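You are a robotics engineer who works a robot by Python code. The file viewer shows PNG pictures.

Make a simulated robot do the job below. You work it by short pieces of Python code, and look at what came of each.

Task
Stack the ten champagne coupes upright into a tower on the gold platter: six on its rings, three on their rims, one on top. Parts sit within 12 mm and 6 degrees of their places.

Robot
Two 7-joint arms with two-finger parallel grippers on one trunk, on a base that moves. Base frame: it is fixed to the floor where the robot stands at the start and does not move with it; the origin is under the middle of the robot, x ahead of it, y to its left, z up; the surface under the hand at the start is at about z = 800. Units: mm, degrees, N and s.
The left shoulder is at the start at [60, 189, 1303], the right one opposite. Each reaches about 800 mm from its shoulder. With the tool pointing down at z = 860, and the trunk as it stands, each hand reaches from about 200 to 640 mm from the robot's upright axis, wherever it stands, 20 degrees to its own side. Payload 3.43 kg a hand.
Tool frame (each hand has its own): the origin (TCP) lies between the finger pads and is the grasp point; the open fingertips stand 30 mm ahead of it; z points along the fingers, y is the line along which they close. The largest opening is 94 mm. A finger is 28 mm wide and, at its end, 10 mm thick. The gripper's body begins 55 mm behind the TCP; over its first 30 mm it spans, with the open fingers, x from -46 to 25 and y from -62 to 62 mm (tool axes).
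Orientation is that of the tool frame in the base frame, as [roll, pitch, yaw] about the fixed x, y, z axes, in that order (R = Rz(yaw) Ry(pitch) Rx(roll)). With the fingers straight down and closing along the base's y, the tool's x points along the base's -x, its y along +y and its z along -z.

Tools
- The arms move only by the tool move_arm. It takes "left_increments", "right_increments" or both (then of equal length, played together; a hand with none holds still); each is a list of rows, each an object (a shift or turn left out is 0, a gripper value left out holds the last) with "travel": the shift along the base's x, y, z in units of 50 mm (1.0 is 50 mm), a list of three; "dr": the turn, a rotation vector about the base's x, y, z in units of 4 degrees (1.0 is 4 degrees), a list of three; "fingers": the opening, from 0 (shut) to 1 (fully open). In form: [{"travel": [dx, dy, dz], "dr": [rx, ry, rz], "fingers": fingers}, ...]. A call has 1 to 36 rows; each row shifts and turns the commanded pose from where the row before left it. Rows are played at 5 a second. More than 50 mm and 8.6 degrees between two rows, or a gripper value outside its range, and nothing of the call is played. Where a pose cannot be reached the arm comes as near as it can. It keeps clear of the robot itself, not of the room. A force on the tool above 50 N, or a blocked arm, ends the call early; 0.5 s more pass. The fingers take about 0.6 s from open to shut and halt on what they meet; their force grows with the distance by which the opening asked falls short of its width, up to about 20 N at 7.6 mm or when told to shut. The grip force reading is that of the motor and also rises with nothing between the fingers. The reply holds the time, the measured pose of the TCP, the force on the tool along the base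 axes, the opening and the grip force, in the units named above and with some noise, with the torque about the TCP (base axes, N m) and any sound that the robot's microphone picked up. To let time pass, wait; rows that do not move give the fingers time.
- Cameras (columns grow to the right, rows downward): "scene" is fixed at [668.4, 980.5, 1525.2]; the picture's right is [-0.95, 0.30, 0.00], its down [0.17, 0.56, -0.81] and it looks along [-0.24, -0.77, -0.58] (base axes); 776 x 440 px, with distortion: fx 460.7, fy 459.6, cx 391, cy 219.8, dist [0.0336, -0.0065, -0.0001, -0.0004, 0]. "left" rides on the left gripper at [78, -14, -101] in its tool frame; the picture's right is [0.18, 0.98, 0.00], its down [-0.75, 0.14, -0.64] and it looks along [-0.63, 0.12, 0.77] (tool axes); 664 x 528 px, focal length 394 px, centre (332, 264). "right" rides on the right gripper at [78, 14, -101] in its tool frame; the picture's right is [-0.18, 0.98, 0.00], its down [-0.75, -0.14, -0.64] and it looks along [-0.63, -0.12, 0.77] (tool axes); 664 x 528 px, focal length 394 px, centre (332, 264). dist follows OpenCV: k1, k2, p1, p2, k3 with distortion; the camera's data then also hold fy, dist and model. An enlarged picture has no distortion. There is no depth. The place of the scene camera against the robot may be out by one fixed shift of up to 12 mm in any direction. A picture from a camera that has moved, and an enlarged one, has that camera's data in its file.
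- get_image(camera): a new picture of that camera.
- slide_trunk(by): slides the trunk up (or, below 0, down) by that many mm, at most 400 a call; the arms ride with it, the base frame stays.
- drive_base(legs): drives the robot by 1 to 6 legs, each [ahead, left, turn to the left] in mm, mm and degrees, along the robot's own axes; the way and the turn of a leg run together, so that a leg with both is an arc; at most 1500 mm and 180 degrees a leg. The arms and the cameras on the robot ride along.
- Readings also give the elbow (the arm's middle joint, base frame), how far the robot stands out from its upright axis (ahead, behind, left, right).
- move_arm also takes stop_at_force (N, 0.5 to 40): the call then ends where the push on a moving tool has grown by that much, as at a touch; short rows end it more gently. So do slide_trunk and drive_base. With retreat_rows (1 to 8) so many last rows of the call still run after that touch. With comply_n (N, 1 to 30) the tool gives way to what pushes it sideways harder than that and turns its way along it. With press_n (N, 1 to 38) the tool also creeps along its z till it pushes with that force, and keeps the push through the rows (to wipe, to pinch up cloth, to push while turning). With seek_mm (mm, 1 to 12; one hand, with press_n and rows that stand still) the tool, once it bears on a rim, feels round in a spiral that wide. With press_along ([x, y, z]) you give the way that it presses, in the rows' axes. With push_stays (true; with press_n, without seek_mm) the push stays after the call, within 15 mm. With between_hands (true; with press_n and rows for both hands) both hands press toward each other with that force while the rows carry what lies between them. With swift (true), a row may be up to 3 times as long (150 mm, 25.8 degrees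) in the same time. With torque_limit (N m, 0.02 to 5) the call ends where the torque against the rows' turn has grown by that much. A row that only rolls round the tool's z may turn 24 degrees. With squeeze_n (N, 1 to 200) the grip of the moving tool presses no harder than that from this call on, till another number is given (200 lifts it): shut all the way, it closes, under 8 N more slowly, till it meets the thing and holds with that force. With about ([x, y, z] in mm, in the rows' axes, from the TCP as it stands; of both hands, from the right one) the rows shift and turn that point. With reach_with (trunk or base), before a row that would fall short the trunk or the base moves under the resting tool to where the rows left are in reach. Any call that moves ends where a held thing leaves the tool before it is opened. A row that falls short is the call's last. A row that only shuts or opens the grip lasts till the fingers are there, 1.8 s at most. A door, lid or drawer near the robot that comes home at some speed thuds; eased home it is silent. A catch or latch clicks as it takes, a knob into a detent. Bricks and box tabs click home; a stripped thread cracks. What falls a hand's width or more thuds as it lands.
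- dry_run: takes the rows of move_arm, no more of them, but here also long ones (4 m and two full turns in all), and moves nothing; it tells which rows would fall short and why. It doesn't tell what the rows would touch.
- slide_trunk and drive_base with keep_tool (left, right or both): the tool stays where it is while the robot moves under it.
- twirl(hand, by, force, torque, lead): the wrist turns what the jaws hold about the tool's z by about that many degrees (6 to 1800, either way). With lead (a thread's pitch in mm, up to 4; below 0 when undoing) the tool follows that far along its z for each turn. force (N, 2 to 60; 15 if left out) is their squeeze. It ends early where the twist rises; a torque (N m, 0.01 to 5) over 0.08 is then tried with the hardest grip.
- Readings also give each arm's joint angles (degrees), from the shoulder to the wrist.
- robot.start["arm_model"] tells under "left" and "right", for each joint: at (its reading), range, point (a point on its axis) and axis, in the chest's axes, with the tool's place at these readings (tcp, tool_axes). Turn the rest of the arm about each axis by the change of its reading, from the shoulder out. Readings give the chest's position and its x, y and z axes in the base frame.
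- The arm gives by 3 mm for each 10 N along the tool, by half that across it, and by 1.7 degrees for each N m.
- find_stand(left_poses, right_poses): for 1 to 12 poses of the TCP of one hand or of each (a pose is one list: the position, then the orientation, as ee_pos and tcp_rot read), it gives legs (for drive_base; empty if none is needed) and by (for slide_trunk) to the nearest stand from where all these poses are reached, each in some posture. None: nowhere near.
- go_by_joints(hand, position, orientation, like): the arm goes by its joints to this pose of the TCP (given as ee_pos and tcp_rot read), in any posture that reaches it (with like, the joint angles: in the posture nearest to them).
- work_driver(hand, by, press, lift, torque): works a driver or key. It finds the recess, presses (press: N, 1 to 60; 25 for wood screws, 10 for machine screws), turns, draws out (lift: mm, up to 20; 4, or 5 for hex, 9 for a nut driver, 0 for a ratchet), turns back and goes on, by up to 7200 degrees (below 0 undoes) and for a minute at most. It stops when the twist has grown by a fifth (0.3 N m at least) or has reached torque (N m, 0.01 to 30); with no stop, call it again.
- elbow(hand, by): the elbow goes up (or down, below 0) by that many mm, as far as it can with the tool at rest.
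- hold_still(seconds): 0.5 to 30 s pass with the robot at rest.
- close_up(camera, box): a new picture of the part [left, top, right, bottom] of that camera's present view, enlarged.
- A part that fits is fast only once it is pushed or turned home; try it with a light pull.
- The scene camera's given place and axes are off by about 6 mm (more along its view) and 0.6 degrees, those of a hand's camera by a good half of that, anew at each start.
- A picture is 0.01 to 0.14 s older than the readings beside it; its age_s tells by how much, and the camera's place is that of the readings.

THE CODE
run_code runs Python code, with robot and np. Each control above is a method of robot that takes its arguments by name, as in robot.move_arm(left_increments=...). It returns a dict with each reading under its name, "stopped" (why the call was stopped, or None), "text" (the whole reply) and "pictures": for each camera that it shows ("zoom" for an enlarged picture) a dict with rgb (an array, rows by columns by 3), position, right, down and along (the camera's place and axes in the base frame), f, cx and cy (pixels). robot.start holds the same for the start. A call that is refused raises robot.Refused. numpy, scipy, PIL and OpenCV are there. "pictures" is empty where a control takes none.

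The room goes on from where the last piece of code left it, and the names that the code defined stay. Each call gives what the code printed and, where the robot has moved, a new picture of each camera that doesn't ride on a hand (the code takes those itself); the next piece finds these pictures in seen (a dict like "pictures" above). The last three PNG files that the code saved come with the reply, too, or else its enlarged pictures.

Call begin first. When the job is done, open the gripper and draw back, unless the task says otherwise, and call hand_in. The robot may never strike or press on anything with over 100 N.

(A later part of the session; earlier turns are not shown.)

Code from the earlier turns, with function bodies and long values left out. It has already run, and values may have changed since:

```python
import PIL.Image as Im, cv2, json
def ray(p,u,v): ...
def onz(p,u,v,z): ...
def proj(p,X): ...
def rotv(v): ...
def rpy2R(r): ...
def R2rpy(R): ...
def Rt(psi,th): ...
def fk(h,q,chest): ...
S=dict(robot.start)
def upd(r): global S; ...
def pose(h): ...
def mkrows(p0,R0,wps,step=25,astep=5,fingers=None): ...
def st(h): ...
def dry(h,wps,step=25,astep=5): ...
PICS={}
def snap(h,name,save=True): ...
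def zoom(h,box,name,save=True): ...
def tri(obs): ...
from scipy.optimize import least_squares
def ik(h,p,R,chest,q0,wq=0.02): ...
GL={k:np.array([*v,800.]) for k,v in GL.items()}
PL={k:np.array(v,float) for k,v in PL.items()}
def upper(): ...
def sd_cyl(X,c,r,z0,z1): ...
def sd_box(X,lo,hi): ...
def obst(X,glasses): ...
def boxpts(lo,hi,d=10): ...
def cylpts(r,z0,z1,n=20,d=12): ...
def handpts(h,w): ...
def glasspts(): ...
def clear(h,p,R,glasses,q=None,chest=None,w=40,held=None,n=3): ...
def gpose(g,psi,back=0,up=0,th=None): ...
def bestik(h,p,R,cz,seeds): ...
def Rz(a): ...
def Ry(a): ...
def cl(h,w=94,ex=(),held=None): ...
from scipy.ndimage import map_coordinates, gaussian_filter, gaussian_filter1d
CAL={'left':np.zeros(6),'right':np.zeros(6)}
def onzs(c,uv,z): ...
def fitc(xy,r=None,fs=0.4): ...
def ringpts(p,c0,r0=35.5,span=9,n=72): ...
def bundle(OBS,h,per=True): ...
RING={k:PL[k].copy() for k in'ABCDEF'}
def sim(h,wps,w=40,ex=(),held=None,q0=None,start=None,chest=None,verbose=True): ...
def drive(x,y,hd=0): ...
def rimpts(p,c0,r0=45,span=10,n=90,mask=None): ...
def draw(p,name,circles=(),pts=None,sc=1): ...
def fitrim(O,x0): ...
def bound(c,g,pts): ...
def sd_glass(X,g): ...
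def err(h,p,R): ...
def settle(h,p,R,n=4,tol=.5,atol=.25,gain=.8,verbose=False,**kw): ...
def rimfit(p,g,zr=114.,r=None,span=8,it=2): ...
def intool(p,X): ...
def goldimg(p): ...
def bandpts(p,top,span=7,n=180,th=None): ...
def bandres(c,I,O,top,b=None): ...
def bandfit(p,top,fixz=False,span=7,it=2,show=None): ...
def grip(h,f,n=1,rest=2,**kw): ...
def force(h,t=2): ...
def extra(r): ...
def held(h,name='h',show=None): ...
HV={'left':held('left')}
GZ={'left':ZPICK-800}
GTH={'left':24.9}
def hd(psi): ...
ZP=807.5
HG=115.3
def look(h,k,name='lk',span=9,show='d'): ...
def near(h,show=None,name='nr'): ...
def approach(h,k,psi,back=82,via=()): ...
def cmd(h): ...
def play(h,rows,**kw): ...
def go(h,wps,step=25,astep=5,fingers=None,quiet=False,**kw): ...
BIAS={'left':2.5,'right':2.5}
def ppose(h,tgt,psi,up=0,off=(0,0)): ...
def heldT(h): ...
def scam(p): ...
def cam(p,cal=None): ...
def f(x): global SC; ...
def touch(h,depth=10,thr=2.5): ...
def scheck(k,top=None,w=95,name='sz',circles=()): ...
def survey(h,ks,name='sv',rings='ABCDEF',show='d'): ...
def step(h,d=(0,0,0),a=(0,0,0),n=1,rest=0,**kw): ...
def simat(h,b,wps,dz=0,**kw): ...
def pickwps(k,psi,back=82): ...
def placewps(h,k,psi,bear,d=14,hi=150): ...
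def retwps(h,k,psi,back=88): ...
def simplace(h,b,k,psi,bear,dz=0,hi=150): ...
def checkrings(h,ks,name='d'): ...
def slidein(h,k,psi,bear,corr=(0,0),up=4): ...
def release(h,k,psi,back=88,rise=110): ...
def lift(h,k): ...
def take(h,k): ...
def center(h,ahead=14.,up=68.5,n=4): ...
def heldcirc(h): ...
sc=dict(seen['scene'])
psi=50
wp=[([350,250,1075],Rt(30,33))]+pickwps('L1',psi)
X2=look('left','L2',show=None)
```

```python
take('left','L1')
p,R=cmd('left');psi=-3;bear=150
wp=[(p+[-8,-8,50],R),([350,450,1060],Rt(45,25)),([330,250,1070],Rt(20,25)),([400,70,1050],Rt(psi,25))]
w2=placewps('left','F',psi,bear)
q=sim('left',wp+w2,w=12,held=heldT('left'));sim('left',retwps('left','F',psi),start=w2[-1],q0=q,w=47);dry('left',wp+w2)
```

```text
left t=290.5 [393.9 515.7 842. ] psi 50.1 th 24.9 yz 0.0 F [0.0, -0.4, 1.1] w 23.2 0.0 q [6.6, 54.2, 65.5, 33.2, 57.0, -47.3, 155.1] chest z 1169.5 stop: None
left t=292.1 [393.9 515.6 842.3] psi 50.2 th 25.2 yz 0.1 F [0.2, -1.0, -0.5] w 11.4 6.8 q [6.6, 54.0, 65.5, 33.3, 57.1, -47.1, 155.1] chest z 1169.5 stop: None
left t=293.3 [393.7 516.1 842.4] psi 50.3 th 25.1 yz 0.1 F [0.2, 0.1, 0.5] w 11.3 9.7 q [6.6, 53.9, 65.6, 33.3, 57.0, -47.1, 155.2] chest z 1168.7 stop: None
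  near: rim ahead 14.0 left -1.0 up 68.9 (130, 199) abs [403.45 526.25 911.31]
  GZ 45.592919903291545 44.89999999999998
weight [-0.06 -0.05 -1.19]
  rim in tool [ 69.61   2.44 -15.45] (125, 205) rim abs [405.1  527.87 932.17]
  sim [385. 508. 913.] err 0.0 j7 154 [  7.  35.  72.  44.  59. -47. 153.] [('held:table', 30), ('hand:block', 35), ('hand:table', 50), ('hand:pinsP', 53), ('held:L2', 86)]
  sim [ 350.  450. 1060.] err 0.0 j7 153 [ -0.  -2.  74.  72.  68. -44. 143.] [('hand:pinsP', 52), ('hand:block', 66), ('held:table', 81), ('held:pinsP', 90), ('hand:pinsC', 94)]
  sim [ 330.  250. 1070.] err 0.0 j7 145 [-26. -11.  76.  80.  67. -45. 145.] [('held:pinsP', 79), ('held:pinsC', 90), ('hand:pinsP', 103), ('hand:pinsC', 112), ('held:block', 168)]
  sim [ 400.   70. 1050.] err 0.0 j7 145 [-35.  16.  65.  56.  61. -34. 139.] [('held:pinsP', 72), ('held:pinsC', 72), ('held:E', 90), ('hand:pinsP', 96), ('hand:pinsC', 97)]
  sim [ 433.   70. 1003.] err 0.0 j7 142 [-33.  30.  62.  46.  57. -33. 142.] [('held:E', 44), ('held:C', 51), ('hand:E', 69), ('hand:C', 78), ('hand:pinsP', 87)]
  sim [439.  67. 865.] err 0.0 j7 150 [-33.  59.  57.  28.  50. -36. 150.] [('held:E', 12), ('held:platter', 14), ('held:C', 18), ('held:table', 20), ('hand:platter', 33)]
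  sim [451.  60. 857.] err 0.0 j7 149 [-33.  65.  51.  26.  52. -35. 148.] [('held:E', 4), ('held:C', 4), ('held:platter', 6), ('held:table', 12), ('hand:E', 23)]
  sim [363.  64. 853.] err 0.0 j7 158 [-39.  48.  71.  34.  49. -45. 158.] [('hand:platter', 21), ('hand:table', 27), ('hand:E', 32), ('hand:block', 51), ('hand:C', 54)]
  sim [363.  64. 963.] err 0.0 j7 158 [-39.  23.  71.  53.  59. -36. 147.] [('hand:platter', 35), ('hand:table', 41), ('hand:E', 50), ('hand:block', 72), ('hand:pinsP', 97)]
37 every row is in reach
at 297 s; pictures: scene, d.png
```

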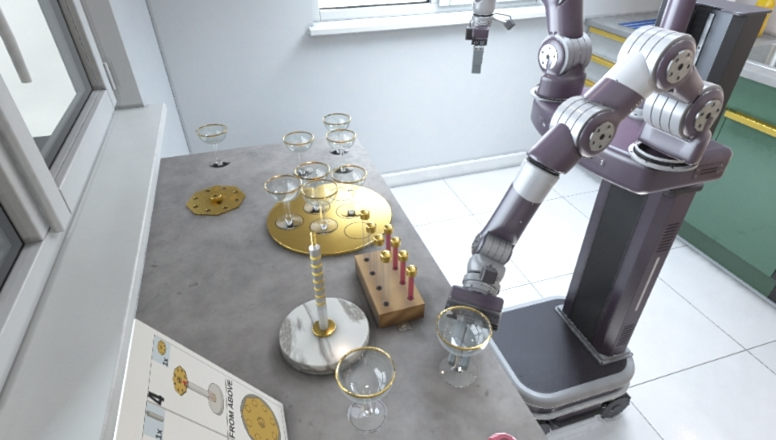

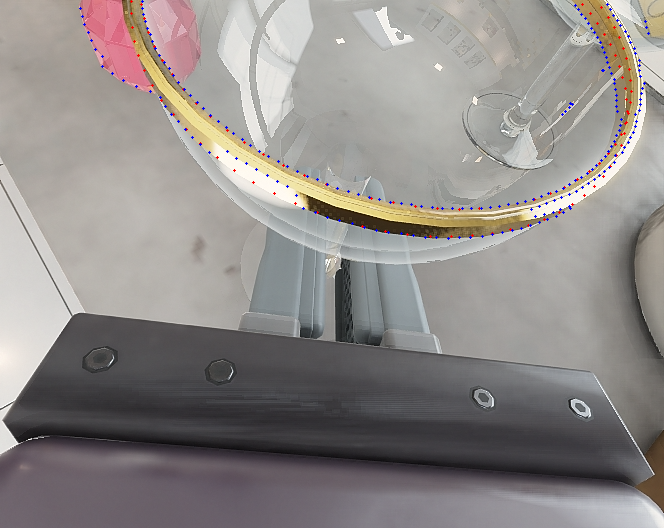

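```python
go('left',wp[:2],step=18,astep=3);v=held('left')
HV['left']=np.array([68.6,.6,-16.4]);bear=125
PL['F'][:2]=[464.4,58.6]
w2=placewps('left','F',psi,bear)
go('left',wp[2:]+w2[:1],step=18,astep=3);go('left',w2[1:2],step=12);cl('left',w=12,held=heldT('left'))
checkrings('left','BCDEF');scheck('F',circles=heldcirc('left'));
```

```text
left t=299.5 [ 350.   450.2 1059. ] psi 45.0 th 25.1 yz 0.2 F [1.6, -0.6, -1.2] w 11.3 9.3 q [-1.2, -1.8, 74.1, 71.3, 68.2, -44.1, 142.8] chest z 1169.7 stop: None
  rim in tool [ 68.69   1.18 -17.58] (112, 233) rim abs [ 360.03  458.86 1128.66]
left t=305.5 [ 441.4   76.6 1004.6] psi -2.8 th 25.2 yz -0.0 F [0.6, 0.9, 0.0] w 11.3 10.5 q [-32.4, 30.8, 61.1, 45.1, 56.2, -31.6, 141.3] chest z 1169.0 stop: None
left t=308.5 [444.   69.7 864.4] psi -2.8 th 25.2 yz -0.0 F [-0.1, -0.3, -1.3] w 11.3 9.9 q [-32.9, 59.8, 56.1, 27.3, 49.6, -35.6, 149.8] chest z 1169.0 stop: None
  arm [('table', 122), ('platter', 146), ('E', 149)] [('held:platter', 13), ('held:E', 16), ('held:C', 17)]
   ring B 20 [ 0.42  0.15 35.97]
   ring E 32 [-0.03  0.18 35.68]
at 309 s; pictures: scene, d.png, sz.png
```

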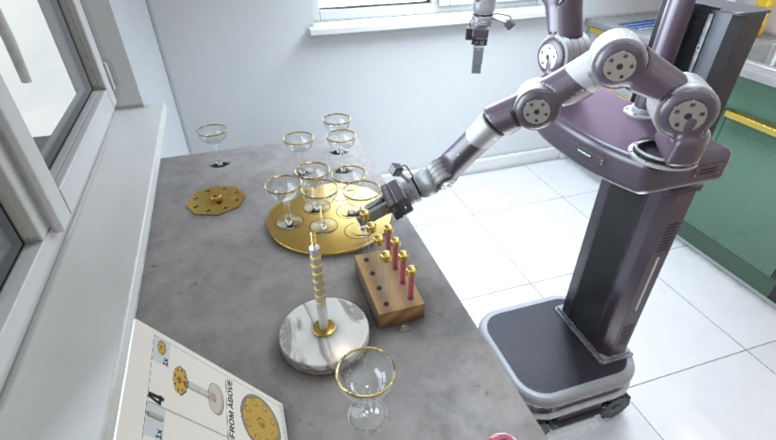

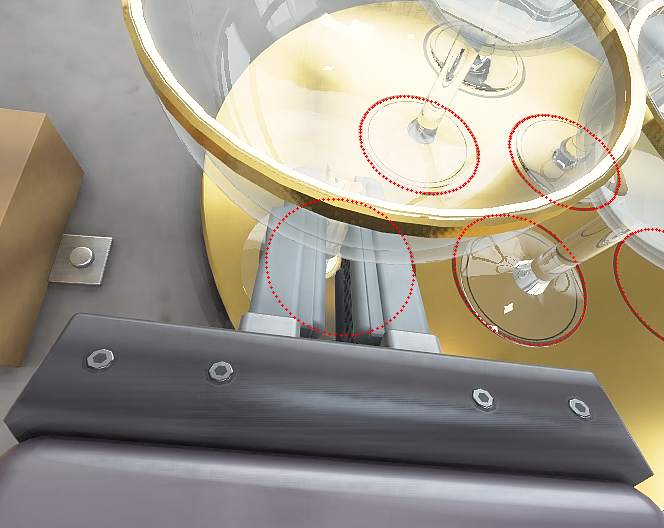

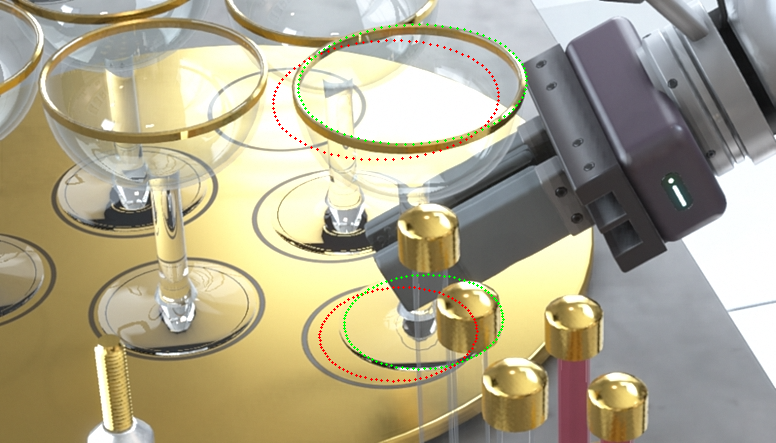

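```python
r=slidein('left','F',psi,bear,(-.6,0))
if not r['stopped']:
    touch('left');print(err('left',*ppose('left',PL['F'],psi)))
checkrings('left','BCDEF');scheck('F',circles=[(GL['C']+[0,0,HG],44,(0,0,255)),(GL['E']+[0,0,HG],44,(0,0,255))]);
```

```text
left t=311.0 [452.9  58.3 856.6] psi -2.8 th 25.2 yz -0.0 F [0.0, 0.0, -0.8] w 11.3 10.4 q [-33.5, 65.3, 50.7, 25.5, 52.4, -34.8, 147.0] chest z 1169.0 stop: None
  err [-0.82  1.09  0.15] [-0.05 -0.1  -0.19]
   >> stopped in row 17 (left hand): the force on the tool changed by as much as was asked; the commanded pose now lies on the row's line, as far along as the tool got
  touch [-0.22 -0.02 -1.19] -> [0.01 0.27 0.71] [451.2  58.3 852.3]
(array([1.48, 1.09, 0.45]), array([-0.04,  0.  , -0.29]))
   ring E 32 [-0.06  0.09 35.64]
at 318 s; pictures: scene, d.png, sz.png
```

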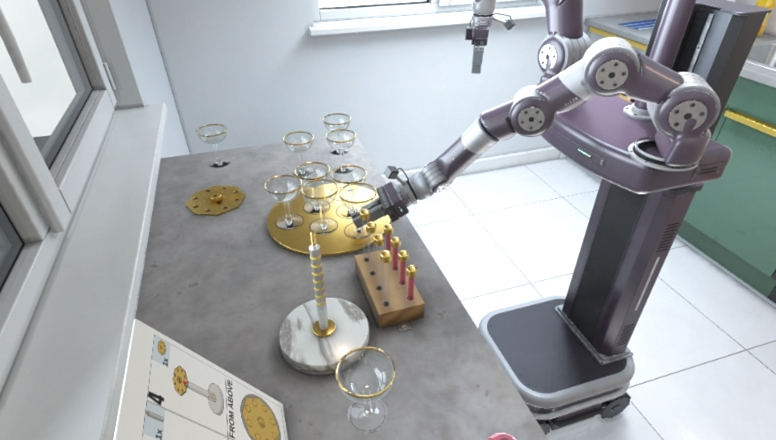

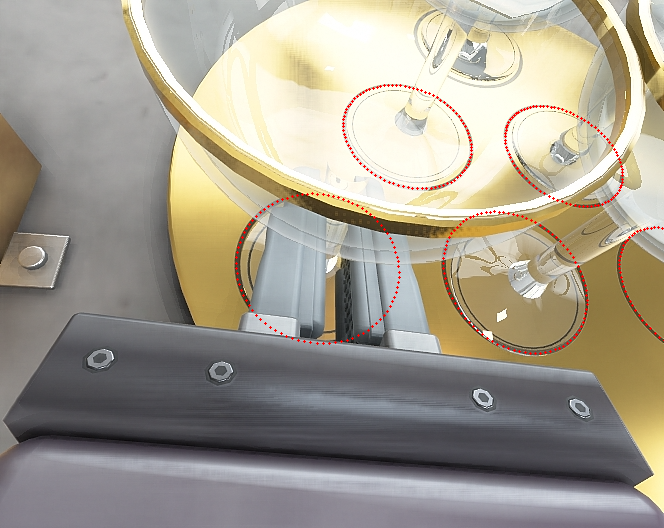

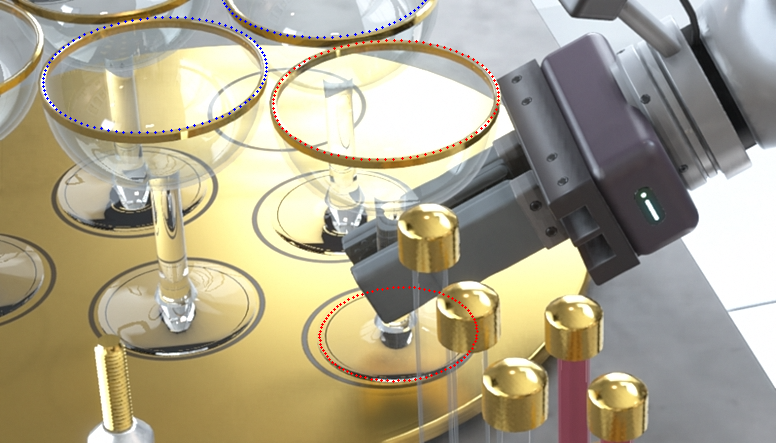

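```python
def ridgefit(p,top,span=4,r=43.9,n=120):
    # robust rim fit: maximise band-vs-surround contrast along the circle
    c=cam(p);im=gaussian_filter(p['rgb'].astype(float),(.7,.7,0));a=np.arange(n)*2*np.pi/n;C=np.c_[np.cos(a),np.sin(a),0*a]
    def samp(t,rr):
        uv=proj(c,t+C*rr-[0,0,1.5]);return np.stack([map_coordinates(im[...,k],uv.T[::-1],order=1,mode='nearest') for k in range(3)],1)
    def sc(xy):
        t=np.r_[xy,top[2]];m=samp(t,r);i=samp(t,r-3);o=samp(t,r+3)
        return -np.mean(np.minimum(np.minimum(np.linalg.norm(m-i,axis=1),np.linalg.norm(m-o,axis=1)),45))
    g=np.arange(-span,span+.01,.5);G=np.array([[top[0]+x,top[1]+y] for x in g for y in g]);s=np.array([sc(q) for q in G])
    w=np.exp(-(s-s.min())/1.0);return np.r_[(G*w[:,None]).sum(0)/w.sum(),top[2]],-s.min()
def survey(h,ks,name='sv',rings='ABCDEF',show='d',box=None):
    p=snap(h,name,False) if box is None else zoom(h,box,name,False);ds=[]
    for k in rings:
        o=ringpts(p,RING[k],span=3.5)
        if o is not None and len(o[0])>30 and abs(o[1][2]-35.9)<.5: ds.append(o[1][:2]-RING[k][:2])
    d=np.median(ds,0) if ds else np.zeros(2);print('  ring offset',d,len(ds));cs=[];out={}
    for k in ks:
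        o=ridgefit(p,GL[k]+[d[0],d[1],HG]);out[k]=o[0][:2]-d
        print('  ',k,o[0][:2]-d,'vs plan',o[0][:2]-d-PL[k][:2],round(o[1]));cs.append((o[0]-[0,0,1.5],43.9,(255,0,0)))
    draw(p,show,cs);return out
if release('left','F',psi):
    go('left',[([420,0,1050],Rt(3,36))],fingers=1);o=survey('left','ABCEF')
```

```text
left t=318.8 [451.4  58.6 852.2] psi -2.8 th 25.2 yz -0.1 F [-0.2, 0.0, 0.0] w 20.2 0.0 q [-33.6, 66.5, 50.1, 24.9, 52.3, -35.0, 147.1] chest z 1169.0 stop: None
left t=319.8 [451.4  58.  852. ] psi -2.8 th 25.2 yz -0.1 F [0.3, -0.6, -0.1] w 47.2 0.0 q [-33.7, 66.6, 49.9, 25.0, 52.6, -34.9, 146.9] chest z 1169.0 stop: None
9 every row is in reach
left t=323.8 [364.5  62.8 853. ] psi -2.8 th 25.2 yz -0.1 F [0.7, 0.3, -0.2] w 47.2 0.1 q [-39.9, 48.4, 70.8, 34.0, 49.5, -44.9, 157.7] chest z 1169.0 stop: None
left t=325.8 [362.5  62.6 961.9] psi -3.4 th 30.1 yz 0.4 F [-0.4, 0.5, 0.3] w 47.2 0.0 q [-39.0, 22.7, 71.6, 51.4, 58.4, -35.5, 146.8] chest z 1169.0 stop: None
left t=327.4 [ 418.4    0.9 1049.6] psi 2.9 th 36.0 yz -0.0 F [0.4, 0.4, -0.4] w 93.6 0.1 q [-41.5, 39.8, 33.1, 53.9, 102.1, -34.8, 104.6] chest z 1169.0 stop: None
  ring offset [0.29 0.04] 6
   A [628.84 -35.29] vs plan [-1.56 -0.09] 41
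   B [549.12 -81.92] vs plan [0.33 2.03] 38
   C [547.12  12.68] vs plan [-0.34  1.66] 41
   E [465.3 -36.7] vs plan [0.  0.5] 41
   F [466.09  57.65] vs plan [ 1.69 -0.95] 32
at 327 s; pictures: scene, d.png
```

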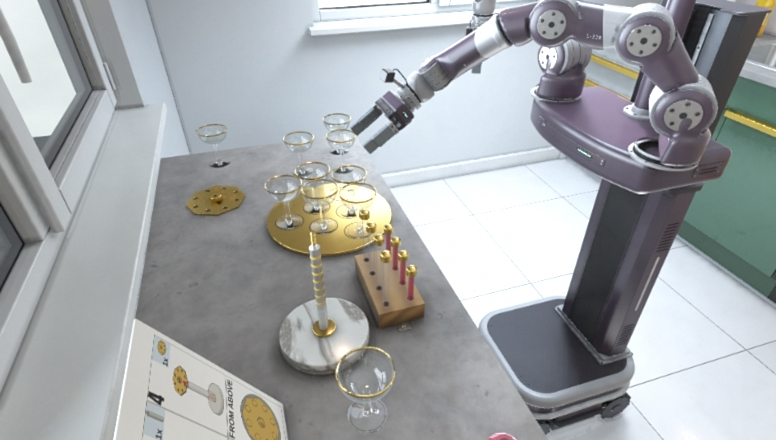

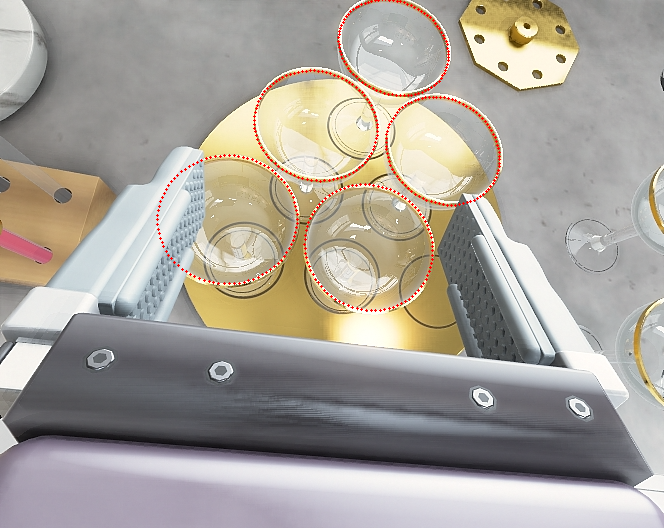

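```python
GL['E'][:2]=[465.2,-36.7];GL['F'][:2]=[465.5,57.9];GL['A'][:2]=[629.6,-35.1];GL['B'][:2]=[549.1,-82.6]
sh=np.array([-124,319,0.]);wp=[]
for a in(-30,-5,20,45,70,90):
    wp.append((sh+480*hd(a)+[0,0,1100],Rt(a+35,33)))
sim('left',wp,w=94);dry('left',wp)
go('left',wp,step=35,astep=5)
drive(-170,-180);st('right');print(S['stands out'])
R=Rt(-20,42);T=np.array([370,-220,1130.])
q,e=ik('right',T,R,np.array(S['chest position']),np.array([-30,20,50,70,80,-40,130.]));print(q.round(),e)
```

```text
sim [ 292.   79. 1100.] err 0.0 j7 127 [-46.  -0.  56.  83.  88. -41. 127.] [('hand:E', 102), ('hand:F', 102), ('hand:B', 131), ('hand:C', 134), ('hand:pinsC', 141)]
  sim [ 354.  277. 1100.] err 0.0 j7 129 [-21.  -0.  56.  83.  88. -41. 127.] [('hand:pinsC', 112), ('hand:pinsP', 128), ('hand:F', 169), ('hand:E', 189), ('hand:block', 222)]
  sim [ 327.  483. 1100.] err 0.0 j7 128 [  4.  -0.  56.  83.  88. -41. 127.] [('hand:pinsC', 112), ('hand:pinsP', 128), ('hand:post', 194), ('hand:F', 217), ('hand:block', 222)]
  sim [ 215.  658. 1100.] err 0.0 j7 129 [ 28.  -0.  56.  83.  88. -41. 127.] [('hand:pinsC', 168), ('hand:pinsP', 172), ('hand:pink', 214), ('hand:L2', 226), ('hand:post', 242)]
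  sim [  40.  770. 1100.] err 0.0 j7 129 [ 53.  -1.  56.  83.  88. -41. 127.] [('hand:pink', 220), ('hand:table', 279), ('hand:pinsP', 304), ('hand:pinsC', 320), ('wrist:pinsP', 322)]
  sim [-124.  799. 1100.] err 0.0 j7 128 [ 73.  -1.  56.  83.  88. -41. 128.] [('hand:pink', 333), ('hand:table', 367), ('wrist:pink', 389), ('arm:pink', 399), ('wrist:table', 426)]
50 every row is in reach
left t=335.2 [-124.3  798.5 1098.8] psi 124.6 th 32.9 yz 0.2 F [0.1, -0.4, -0.6] w 93.6 0.1 q [72.4, -1.9, 56.7, 83.8, 87.2, -41.1, 128.3] chest z 1168.8 stop: None
base [-168.3, -171.6, 0.7] None
right t=337.7 [ -45.5 -708.7 1069.3] psi -92.8 th 89.8 yz -0.2 F [-0.3, 0.4, 0.4] w 93.9 0.0 q [80.5, 18.0, 6.2, 113.7, -0.2, 41.7, -50.3] chest z 1169.0 stop: None
[258.0, 258.0, 722.0, 600.0]
[-30.   9.  36.  85. 110. -37. 104.] 0.018222316328341516
at 338 s; pictures: scene
```

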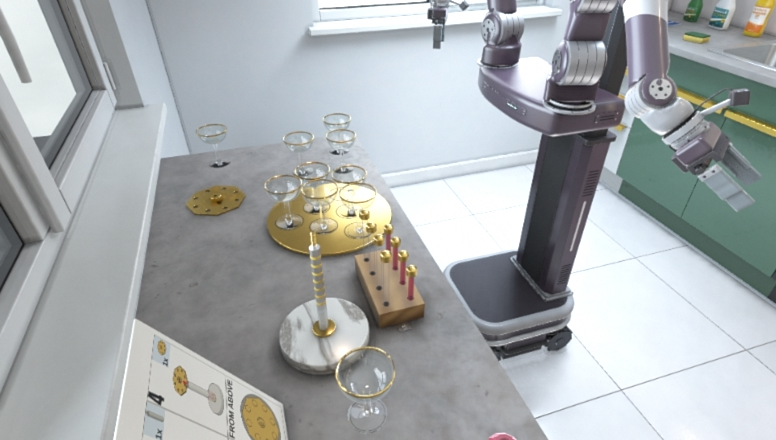

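```python
R=Rt(-85,40);T=np.array([160,-740,1110.])
q,e=ik('right',T,R,np.array(S['chest position']),np.array([40,5,55,75,80,-40,130.]));print(q.round(),e)
r=upd(robot.go_by_joints(hand='right',position=T.tolist(),orientation=R2rpy(R).tolist(),like=q.tolist()));extra(r);st('right')
wp=[([330,-520,1100],Rt(-55,40)),([400,-300,1080],Rt(-25,40)),([410,-130,1050],Rt(-3,38))]
sim('right',wp,w=94);dry('right',wp)
```

```text
[ 41.  -2.  48.  91.  95. -32. 117.] 0.010319119927106454
right t=340.8 [ 160.2 -738.2 1110.5] psi -84.8 th 39.7 yz -0.1 F [-0.2, 1.1, 0.8] w 93.9 0.0 q [42.1, 2.6, 32.9, 101.8, 92.6, -31.9, 118.3] chest z 1150.4 stop: None
  sim [ 330. -520. 1100.] err 0.0 j7 122 [  5.   7.  32.  98.  96. -36. 120.] [('hand:R1', 161), ('hand:R2', 222), ('hand:R3', 258), ('hand:table', 270), ('wrist:R1', 287)]
  sim [ 400. -300. 1080.] err 0.0 j7 121 [-19.  15.  32.  90.  93. -32. 118.] [('hand:R2', 137), ('hand:R1', 138), ('hand:R3', 162), ('hand:B', 201), ('hand:E', 213)]
  sim [ 410. -130. 1050.] err 0.0 j7 121 [-33.  26.  32.  79.  85. -28. 120.] [('hand:E', 98), ('hand:R2', 115), ('hand:B', 124), ('hand:F', 131), ('hand:R1', 138)]
29 every row is in reach
at 341 s; pictures: scene
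```

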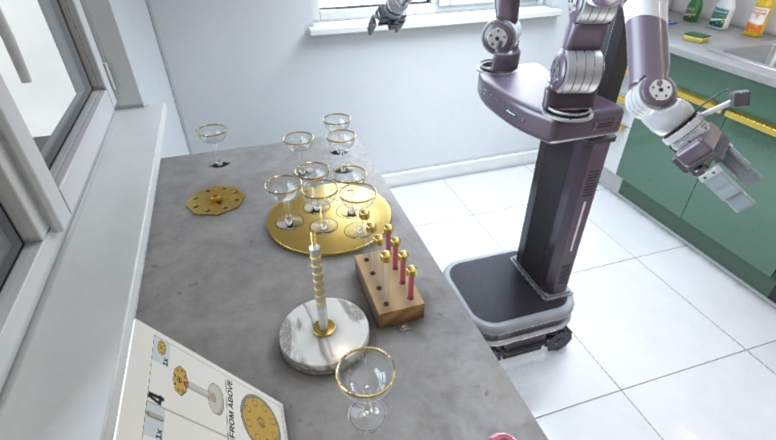

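```python
go('right',wp,step=25,astep=4);snap('right','rc0',False)
V=[([440,-60,1070],Rt(-25,46)),([360,-60,1020],Rt(0,30)),([340,-150,980],Rt(8,27)),([350,-130,1000],Rt(-10,33))]
sim('right',V,w=94);dry('right',V)
for i,v in enumerate(V):
    go('right',[v],step=20,astep=4);snap('right','rc%d'%(i+1),False)
Im.fromarray(np.vstack([np.hstack([PICS['rc0']['rgb'],PICS['rc1']['rgb']]),np.hstack([PICS['rc2']['rgb'],PICS['rc3']['rgb']])])).save('m.png')
OB=[]
for n in['r1','rc0','rc1','rc2','rc3','rc4']:
    s=''
    for k in'ABCDEF':
        o=ringpts(PICS[n],RING[k],span=5)
        if o is not None:
            s+=' %s %s(%d)'%(k,(o[1]-np.r_[RING[k][:2],0]).round(1),len(o[0]))
            if abs(o[1][2]-36)<.7 and len(o[0])>25: OB.append((n,k,o[0]))
    print(n,s)
```

```text
right t=347.1 [ 409.4 -130.4 1047.9] psi -3.5 th 38.4 yz 0.1 F [-0.4, -0.2, -0.2] w 93.9 0.0 q [-33.1, 24.8, 34.2, 78.9, 83.9, -28.3, 121.9] chest z 1156.8 stop: None
  sim [ 440.  -60. 1070.] err 0.0 j7 114 [-40.  57.   6.  50. 131. -57.  89.] [('hand:E', 99), ('hand:F', 117), ('hand:C', 119), ('hand:B', 121), ('hand:R2', 126)]
  sim [ 360.  -60. 1020.] err 0.0 j7 141 [-46.  27.  42.  75.  72. -41. 141.] [('hand:E', 83), ('hand:F', 90), ('hand:C', 117), ('hand:B', 128), ('hand:R2', 153)]
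  sim [ 340. -150.  980.] err 0.0 j7 168 [-34.  14.  63.  83.  33. -45. 168.] [('hand:R2', 71), ('hand:E', 75), ('hand:F', 94), ('hand:C', 144), ('hand:B', 146)]
  sim [ 350. -130. 1000.] err 0.0 j7 164 [-42.  23.  45.  81.  75. -43. 145.] [('hand:E', 70), ('hand:R2', 75), ('hand:F', 123), ('hand:B', 133), ('hand:C', 151)]
20 every row is in reach
right t=349.4 [ 440.9  -62.3 1069.6] psi -25.1 th 46.1 yz -0.1 F [-0.1, -0.8, 0.2] w 93.9 0.0 q [-39.7, 55.8, 5.9, 52.4, 130.6, -55.9, 90.9] chest z 1163.4 stop: None
right t=351.4 [ 357.8  -61.3 1019.5] psi 0.1 th 30.4 yz -0.2 F [0.4, 0.4, -0.1] w 93.9 0.0 q [-45.1, 29.7, 39.1, 78.6, 69.0, -41.5, 144.8] chest z 1171.2 stop: None
right t=352.8 [ 339.4 -150.4  980.6] psi 7.9 th 27.1 yz 0.1 F [-1.1, 1.0, -0.1] w 93.9 0.0 q [-34.0, 18.3, 58.9, 86.2, 32.2, -48.6, 170.1] chest z 1170.9 stop: None
right t=354.3 [ 351.6 -130.4  998.1] psi -10.0 th 33.0 yz 0.2 F [-0.2, -0.1, 0.8] w 93.9 0.0 q [-41.1, 26.4, 43.2, 82.9, 72.2, -43.6, 148.3] chest z 1171.2 stop: None
r1  A [ 4.  -0.2 36.2](42) B [ 3.4 -1.1 36.2](57) C [ 2.6 -0.3 36.1](63) D [ 2.4 -1.8 36.2](72) E [ 1.9 -1.  36.1](72) F [ 1.4 -0.3 36.2](38)
rc0  A [ 4.9  8.4 36.7](25) B [ 3.3  6.4 36.5](43) D [ 2.   5.  36.5](64) E [ 1.3  6.9 36.5](43)
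rc1  A [ 1.9  3.5 33.8](28) B [ 2.8  4.7 36.4](28) C [ 2.1  6.4 36.4](37) D [ 1.7  3.4 36.4](72) E [ 1.1  4.9 36.4](33) F [ 0.4  4.4 34.5](32)
rc2  A [ 3.2  7.2 36.6](28) B [ 2.1  5.5 36.4](53) C [ 1.4  7.2 36.4](34) D [ 1.1  4.2 36.3](51) E [ 0.6  5.6 36.2](35) F [-0.2  7.7 36.5](37)
rc3  B [ 2.8  8.5 36.5](35) D [ 1.6  6.7 36.4](56) E [ 0.7  6.1 34.9](23)
rc4  A [ 6.8  8.6 36.7](23) B [ 5.1  6.6 36.6](37) D [ 3.5  4.8 36.6](59) E [ 2.9  7.  36.5](30)
at 354 s; pictures: scene, m.png
```

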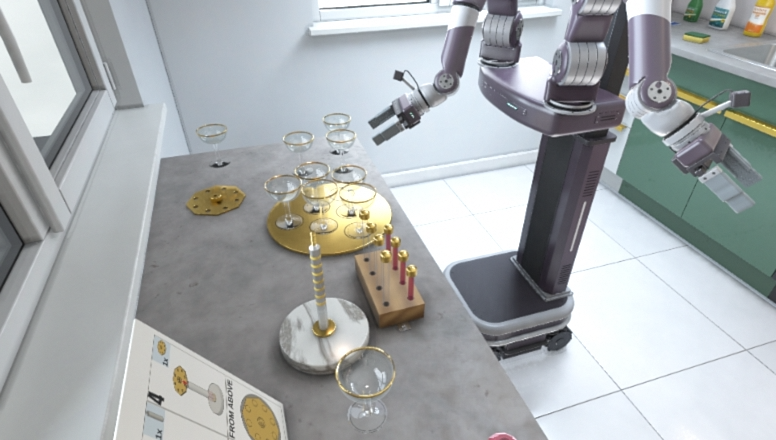

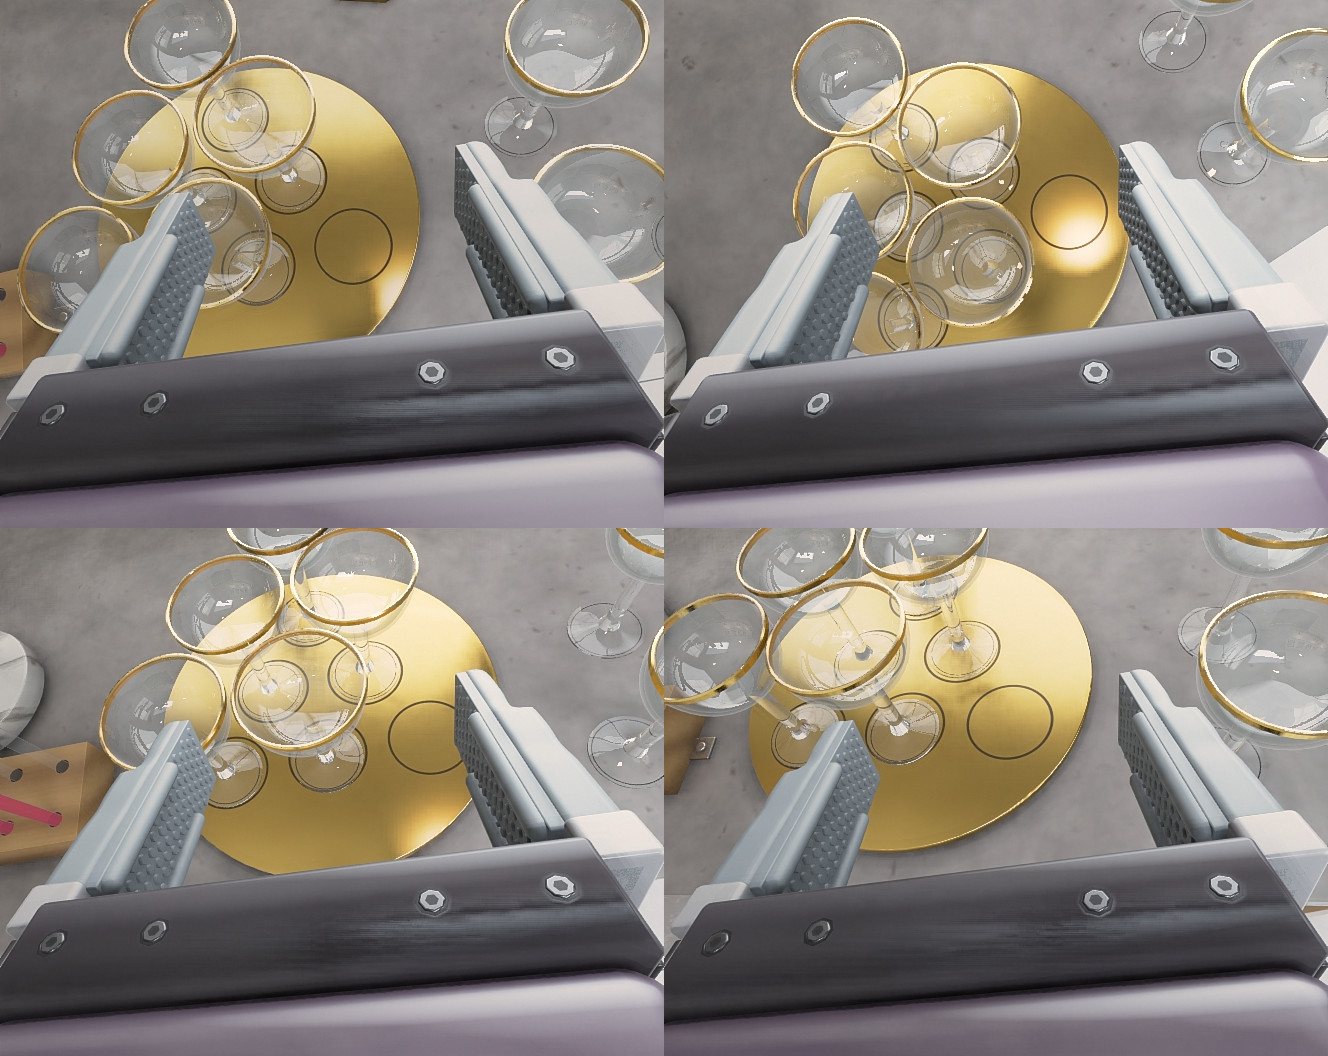

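```python
def toolcam(p,cal):
    c=cam(p,cal);t,R=p['pose']
    return dict(position=R.T@(c['position']-t),right=R.T@c['right'],down=R.T@c['down'],along=R.T@c['along'],f=c['f'],cx=c['cx'],cy=c['cy'])
def screwc(p,uv):
    g=p['rgb'].astype(float).mean(2);u,v=uv;P=g[v-16:v+17,u-20:u+21];m=P>(np.percentile(P,15)+P.max())/2
    from scipy.ndimage import binary_fill_holes,binary_closing
    m=binary_fill_holes(binary_closing(m,iterations=1));yy,xx=np.nonzero(m);return np.array([u-20+xx.mean(),v-16+yy.mean()])
sl=[screwc(PICS['c_0'],uv) for uv in[(100,358),(220,371),(483,398),(579,408)]]
sr=[screwc(PICS['rc1'],uv) for uv in[(52,413),(154,403),(432,372),(560,357)]]
tl=toolcam(PICS['c_0'],CAL['left']);SCR=[]
for uv in sl:
    d=ray(tl,*uv);SCR.append(tl['position']+d*(25-tl['position'][0])/d[0])
SCR=np.array(SCR);print(np.array(sl),np.array(sr),SCR)
RB=[]
CAL['right']=np.zeros(6)
for n in['rc0','rc1','rc2','rc3','rc4']:
    for k in'ABCEF':
        top=GL[k]+[1,5,HG];uv=proj(cam(PICS[n]),top)[0]
        if 60<uv[0]<600 and 40<uv[1]<250:
            o=ridgefit(PICS[n],top,span=6)
            if o[1]>30: RB.append((n,k,proj(cam(PICS[n]),o[0])))
def f(x,pr=False):
    res=[];w=x[6:9]
    for n,k,uv in OB:
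        X=onzs(cam(PICS[n],x[:6]),uv,807+w[2]);res.append((np.hypot(*(X[:,:2]-RING[k][:2]-w[:2]).T)-35.8)*.25)
    for n,k,uv in RB:
        X=onzs(cam(PICS[n],x[:6]),uv,ZP+HG+w[2])[0];res.append((X[:2]-GL[k][:2]-w[:2])*.6)
        if pr: print(n,k,res[-1]/.6)
    e=(proj(toolcam(PICS['rc1'],x[:6]),SCR)-np.array(sr)).ravel()
    if pr: print('screws',e)
    return np.r_[np.concatenate(res),e/4,x[:3]/3,x[3:6]/.35,w/1.5]
s=least_squares(f,np.zeros(9),loss='soft_l1',f_scale=1);print(s.x);f(s.x,True);xr=s.x
for n in['r1','rc0','rc1','rc2','rc3','rc4']:
    print(n,np.mean([fitc(onzs(cam(PICS[n],xr[:6]),uv,807+xr[8])[:,:2],35.8)[0][:2]-RING[k][:2]-xr[6:8] for nn,k,uv in OB if nn==n],0))
```

```text
[[101.69 358.43]
 [220.93 370.4 ]
 [483.9  393.89]
 [580.2  403.66]] [[ 51.92 413.51]
 [153.86 402.1 ]
 [431.36 371.87]
 [560.07 357.77]] [[ 25.   -35.85 -65.81]
 [ 25.   -19.78 -65.84]
 [ 25.    19.85 -65.41]
 [ 25.    36.01 -65.44]]
[-4.59  0.92  4.25 -0.4   0.35 -0.04  1.76  1.42  0.8 ]
rc0 A [0.22 0.41]
rc0 B [ 1.92 -0.08]
rc0 C [2.08 0.25]
rc1 A [-0.73 -0.18]
rc1 B [ 0.46 -0.63]
rc1 C [ 1.57 -1.73]
rc2 B [-2.    0.97]
rc2 C [0.02 0.67]
rc2 E [-2.16  0.93]
rc2 F [-1.65 -0.12]
rc3 E [-2.05  1.73]
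rc4 B [-0.53  0.49]
rc4 C [-0.48 -0.47]
rc4 E [-0.48  0.15]
screws [ 1.64  0.52 -0.13  1.13 -0.94 -1.82 -3.09 -1.48]
r1 [ 0.09 -0.03]
rc0 [1.08 0.04]
rc1 [-0.85 -0.79]
rc2 [-0.59  0.53]
rc3 [0.18 2.  ]
rc4 [ 0.96 -0.3 ]
at 354 s; pictures: none, as the robot has not moved
```

```python
CAL['right']=xr[:6].copy();WO={'left':np.zeros(3),'right':xr[6:9].copy()}
psi=-28
wp=pickwps('R2',psi);sim('right',[([330,-200,1010],Rt(-22,33))]+wp,w=47);dry('right',wp)
go('right',[([330,-200,1010],Rt(-22,33))]+wp[:1],step=18,astep=3);cl('right')
for k in('R1','R3'): GL[k][:2]=look('right',k,show=None)[:2]
X=look('right','R2')
```

```text
sim [ 330. -200. 1010.] err 0.0 j7 151 [-38.  21.  45.  89.  78. -48. 151.] [('hand:E', 89), ('hand:R2', 94), ('hand:B', 140), ('hand:F', 156), ('hand:platter', 166)]
  sim [ 333. -237.  986.] err 0.0 j7 155 [-35.  24.  47.  88.  78. -50. 155.] [('hand:R2', 68), ('hand:R1', 126), ('hand:E', 145), ('hand:table', 157), ('hand:platter', 165)]
  sim [ 344. -243.  904.] err 0.0 j7 167 [-35.  42.  52.  74.  69. -60. 167.] [('hand:R2', 25), ('hand:table', 79), ('hand:R1', 96), ('hand:platter', 96), ('hand:E', 141)]
  sim [ 348. -245.  844.] err 0.0 j7 169 [-34.  54.  51.  64.  67. -60. 169.] [('hand:table', 19), ('hand:R2', 24), ('hand:platter', 63), ('hand:R1', 96), ('hand:E', 138)]
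  sim [ 421. -283.  844.] err 0.0 j7 168 [-24.  61.  44.  56.  61. -54. 162.] [('hand:R2', 7), ('hand:table', 19), ('hand:platter', 44), ('hand:R1', 61), ('hand:R3', 71)]
16 every row is in reach
right t=356.2 [ 335.  -237.1  986.7] psi -28.1 th 33.0 yz 0.1 F [-0.5, 0.6, -0.9] w 93.9 0.1 q [-34.2, 22.6, 47.8, 88.3, 77.9, -49.6, 155.1] chest z 1170.8 stop: None
  arm [('R2', 254), ('E', 269), ('table', 286)] [('hand:R2', 74), ('hand:R1', 116), ('hand:E', 137)]
  look R1 free (array([ 418.08, -415.69,  912.85]), 112, 178) fixz (array([ 418.1 , -415.73,  912.8 ]), 114, 178) was [ 416.  -419.   797.5]
  look R3 free (array([ 555.98, -306.86,  913.98]), 86, 104) fixz (array([ 557.39, -307.2 ,  912.8 ]), 89, 104) was [ 556.  -312.   797.5]
  look R2 free (array([ 431.78, -287.5 ,  913.58]), 220, 354) fixz (array([ 432.32, -287.73,  912.8 ]), 194, 354) was [ 431.  -289.   797.5]
at 356 s; pictures: scene, d.png
```

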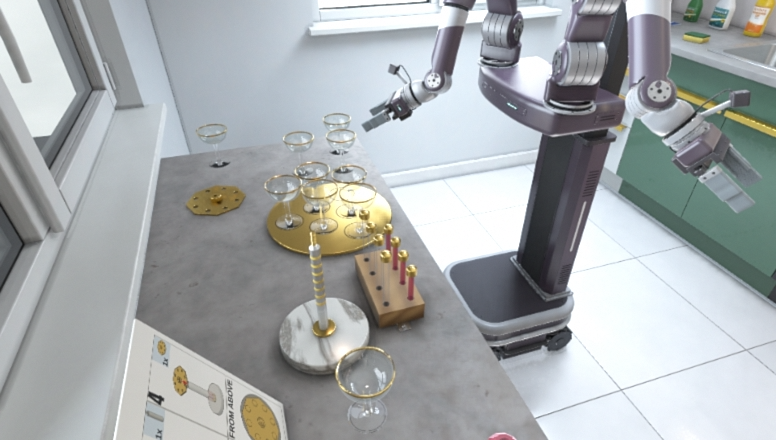

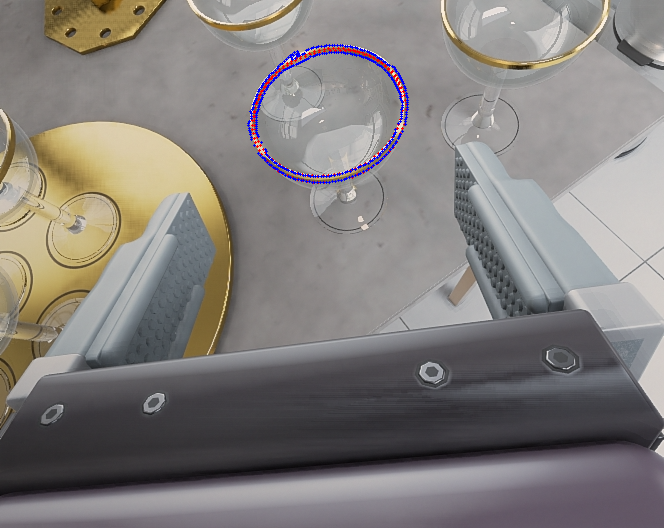

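```python
GL['R2'][:2]=X[:2]
r=upd(robot.elbow(hand='right',by=-30));extra(r);st('right')
sim('right',wp[1:],w=47)
approach('right','R2',psi)
```

```text
right t=357.4 [ 334.5 -236.6  987. ] psi -27.8 th 33.0 yz 0.0 F [0.6, -0.1, 0.1] w 93.9 0.1 q [-34.2, 7.9, 68.1, 73.1, 86.2, -48.4, 142.4] chest z 1150.6 stop: None
  sim [ 344. -243.  904.] err 0.0 j7 156 [-35.  27.  74.  57.  75. -57. 156.] [('hand:R2', 25), ('hand:table', 79), ('hand:R1', 94), ('hand:platter', 96), ('hand:E', 141)]
  sim [ 348. -245.  844.] err 0.0 j7 160 [-34.  42.  72.  48.  72. -57. 160.] [('hand:table', 19), ('hand:R2', 24), ('hand:platter', 63), ('hand:R1', 94), ('hand:E', 138)]
  sim [ 421. -283.  844.] err 0.0 j7 159 [-24.  50.  64.  40.  66. -51. 154.] [('hand:R2', 6), ('hand:table', 19), ('hand:platter', 44), ('hand:R1', 58), ('hand:R3', 70)]
right t=360.2 [ 359.4 -249.3  844.6] psi -28.1 th 25.2 yz 0.0 F [0.0, -0.1, 0.2] w 46.7 0.1 q [-32.1, 42.9, 71.6, 46.3, 70.6, -56.8, 160.0] chest z 1155.8 stop: None
  arm [('table', 142), ('platter', 177), ('R2', 177)] [('hand:table', 19), ('hand:R2', 35), ('hand:platter', 60)]
right t=363.4 [ 424.  -283.6  843.7] psi -28.1 th 25.2 yz 0.0 F [0.7, 0.3, 0.2] w 46.7 0.0 q [-23.2, 50.1, 64.5, 39.9, 65.7, -51.3, 154.4] chest z 1155.8 stop: None
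  arm [('table', 103), ('R2', 106), ('platter', 143)] [('hand:R2', 6), ('hand:table', 18), ('hand:platter', 42)]
  near: rim ahead 10.3 left 1.0 up 69.1 (81, 188) abs [ 433.58 -287.58  912.77]
at 363 s; pictures: scene, d.png
```

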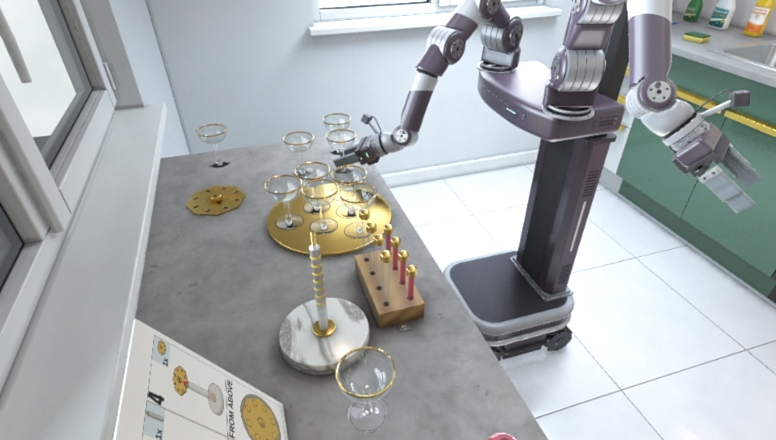

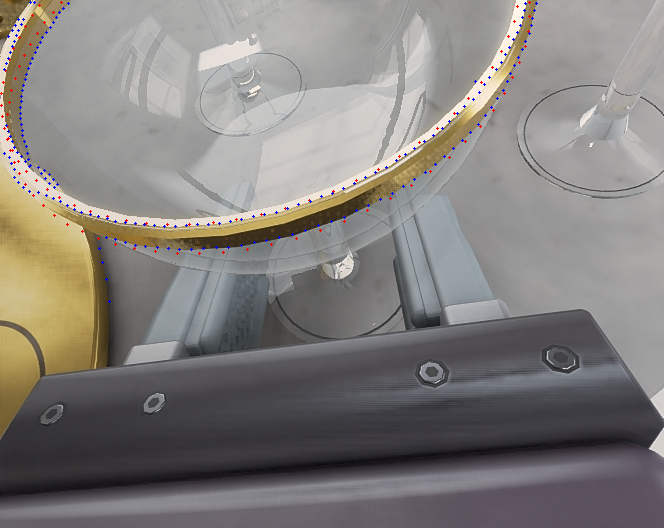

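```python
def goldimg(p):
    im=gaussian_filter(p['rgb'].astype(float),(.6,.6,0))
    g=(im[...,0]*.6+im[...,1]*.4-im[...,2])/(im[...,0]+40)
    return np.maximum(g,np.clip((im[...,0]-222)/100,0,.3))
near('right',show='d0')
center('right')
take('right','R2')
```

```text
near: rim ahead 11.0 left 0.9 up 69.2 (129, 146) abs [ 434.17 -287.97  912.86]
  near: rim ahead 11.0 left 1.0 up 69.1 (123, 161) abs [ 434.15 -287.86  912.79]
  near: rim ahead 13.3 left 1.8 up 68.5 (111, 182) abs [ 432.64 -287.09  912.92]
  near: rim ahead 14.6 left 0.9 up 67.9 (151, 169) abs [ 434.25 -287.69  912.26]
right t=366.5 [ 420.6 -281.4  844.5] psi -28.1 th 25.2 yz 0.0 F [0.0, -0.2, 0.0] w 23.8 0.1 q [-23.8, 49.8, 64.6, 40.2, 66.2, -51.6, 154.3] chest z 1155.8 stop: None
right t=368.3 [ 421.1 -280.   843.7] psi -27.9 th 25.0 yz 0.0 F [-0.6, -0.2, -0.3] w 12.1 7.7 q [-23.9, 50.1, 64.5, 40.0, 66.2, -51.8, 154.4] chest z 1155.8 stop: None
right t=369.6 [ 421.  -280.4  843.9] psi -27.8 th 25.2 yz -0.2 F [-0.3, -0.4, -0.2] w 12.1 8.2 q [-23.8, 49.9, 64.7, 40.1, 66.0, -51.6, 154.7] chest z 1155.8 stop: None
  near: rim ahead 14.5 left 1.6 up 69.3 (125, 137) abs [ 434.53 -285.76  913.17]
  GZ 45.23384277204708 46.39999999999998
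weight [-0.09  0.05 -1.25]
  rim in tool [ 69.94  -2.02 -15.87] (114, 145) rim abs [ 435.62 -285.56  933.87]
at 373 s; pictures: scene, d0.png, d.png
```

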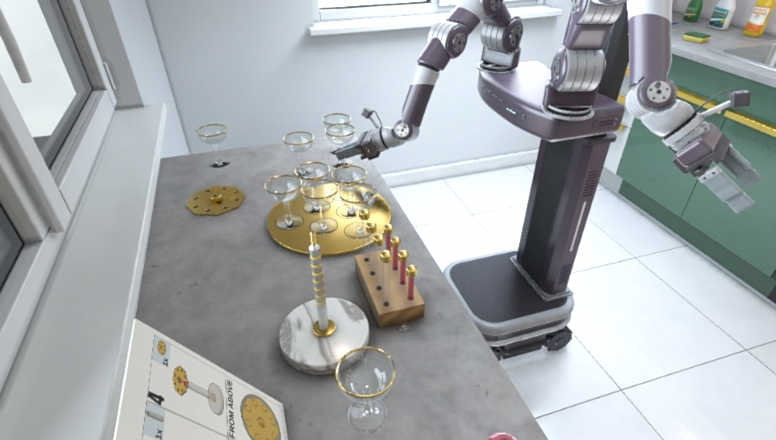

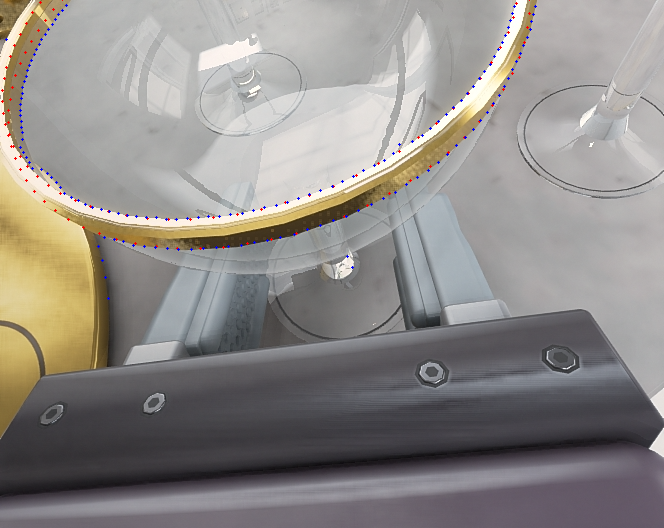

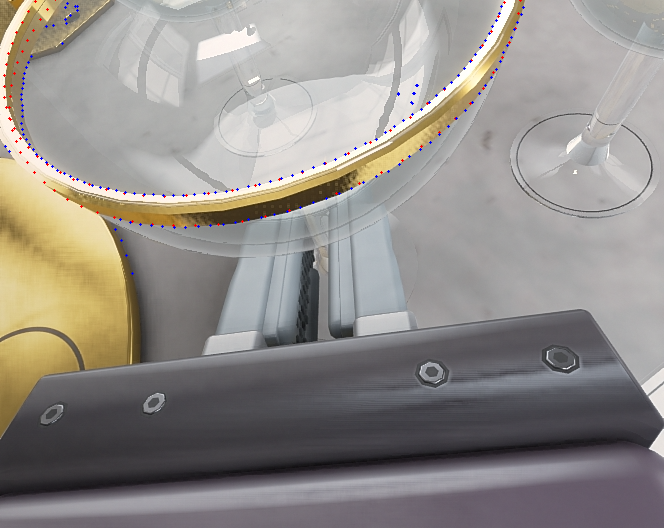

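```python
def ppose(h,tgt,psi,up=0,off=(0,0)):
    R=Rt(psi,GTH[h]);v=HV[h].copy();v[1]*=.3;o=R@v-BIAS[h]*hd(psi)
    return np.array([tgt[0]-o[0]+off[0],tgt[1]-o[1]+off[1],tgt[2]+GZ[h]+up])+WO[h],R
def heldcirc(h):
    p,R=pose(h);p=p-WO[h];psi=np.degrees(np.arctan2(R[1,2],R[0,2]));o=R@(HV[h]*[1,.3,1])-BIAS[h]*hd(psi);F=np.r_[p[:2]+o[:2],p[2]-GZ[h]]
    return [(F+[0,0,1],32.5,(0,255,0)),(F+[0,0,HG],44,(0,255,0))]
def checkrings(h,ks,name='d'):
    p=snap(h,'h1',False);ds=[]
    for k in ks:
        o=ringpts(p,RING[k]+WO[h],span=3.5)
        if o is not None: print('   ring',k,len(o[0]),o[1]-np.r_[(RING[k]+WO[h])[:2],0])
    draw(p,name,[(RING[k]+WO[h],35.8,(255,0,0)) for k in ks])
PL['D'][:2]=[467.0,-132.0];psi=0;bear=-125
p,R=cmd('right')
w2=placewps('right','D',psi,bear,hi=60)
wp=[(p+[-5,5,45],R),([400,-215,915],Rt(-14,25))]
q=sim('right',wp+w2,w=12,held=heldT('right'));sim('right',retwps('right','D',psi),start=w2[-1],q0=q,w=47);dry('right',wp+w2+retwps('right','D',psi))
```

```text
sim [ 416. -276.  909.] err 0.0 j7 152 [-25.  36.  66.  49.  69. -51. 150.] [('held:table', 29), ('held:R3', 42), ('held:R1', 48), ('hand:table', 50), ('hand:R3', 60)]
  sim [ 400. -215.  915.] err 0.0 j7 155 [-30.  30.  72.  51.  58. -48. 155.] [('held:table', 64), ('held:platter', 64), ('held:R3', 66), ('hand:R3', 71), ('held:R1', 76)]
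  sim [ 444. -148.  914.] err 0.0 j7 154 [-30.  39.  65.  42.  47. -38. 153.] [('hand:B', 40), ('held:E', 41), ('held:B', 43), ('hand:E', 44), ('held:platter', 62)]
  sim [ 448. -143.  866.] err 0.0 j7 155 [-30.  51.  61.  35.  46. -39. 155.] [('held:E', 14), ('held:platter', 14), ('held:B', 16), ('held:table', 20), ('hand:E', 27)]
  sim [ 456. -131.  858.] err 0.0 j7 153 [-31.  56.  57.  33.  49. -38. 152.] [('held:E', 3), ('held:B', 3), ('held:platter', 6), ('held:table', 12), ('hand:E', 13)]
  sim [ 368. -131.  854.] err 0.0 j7 161 [-38.  42.  73.  43.  48. -48. 161.] [('hand:platter', 23), ('hand:E', 26), ('hand:table', 29), ('hand:B', 49), ('hand:C', 95)]
  sim [ 368. -131.  964.] err 0.0 j7 161 [-37.  18.  70.  61.  58. -38. 149.] [('hand:platter', 36), ('hand:E', 41), ('hand:table', 42), ('hand:B', 104), ('hand:F', 120)]
21 every row is in reach
at 373 s; pictures: scene
```

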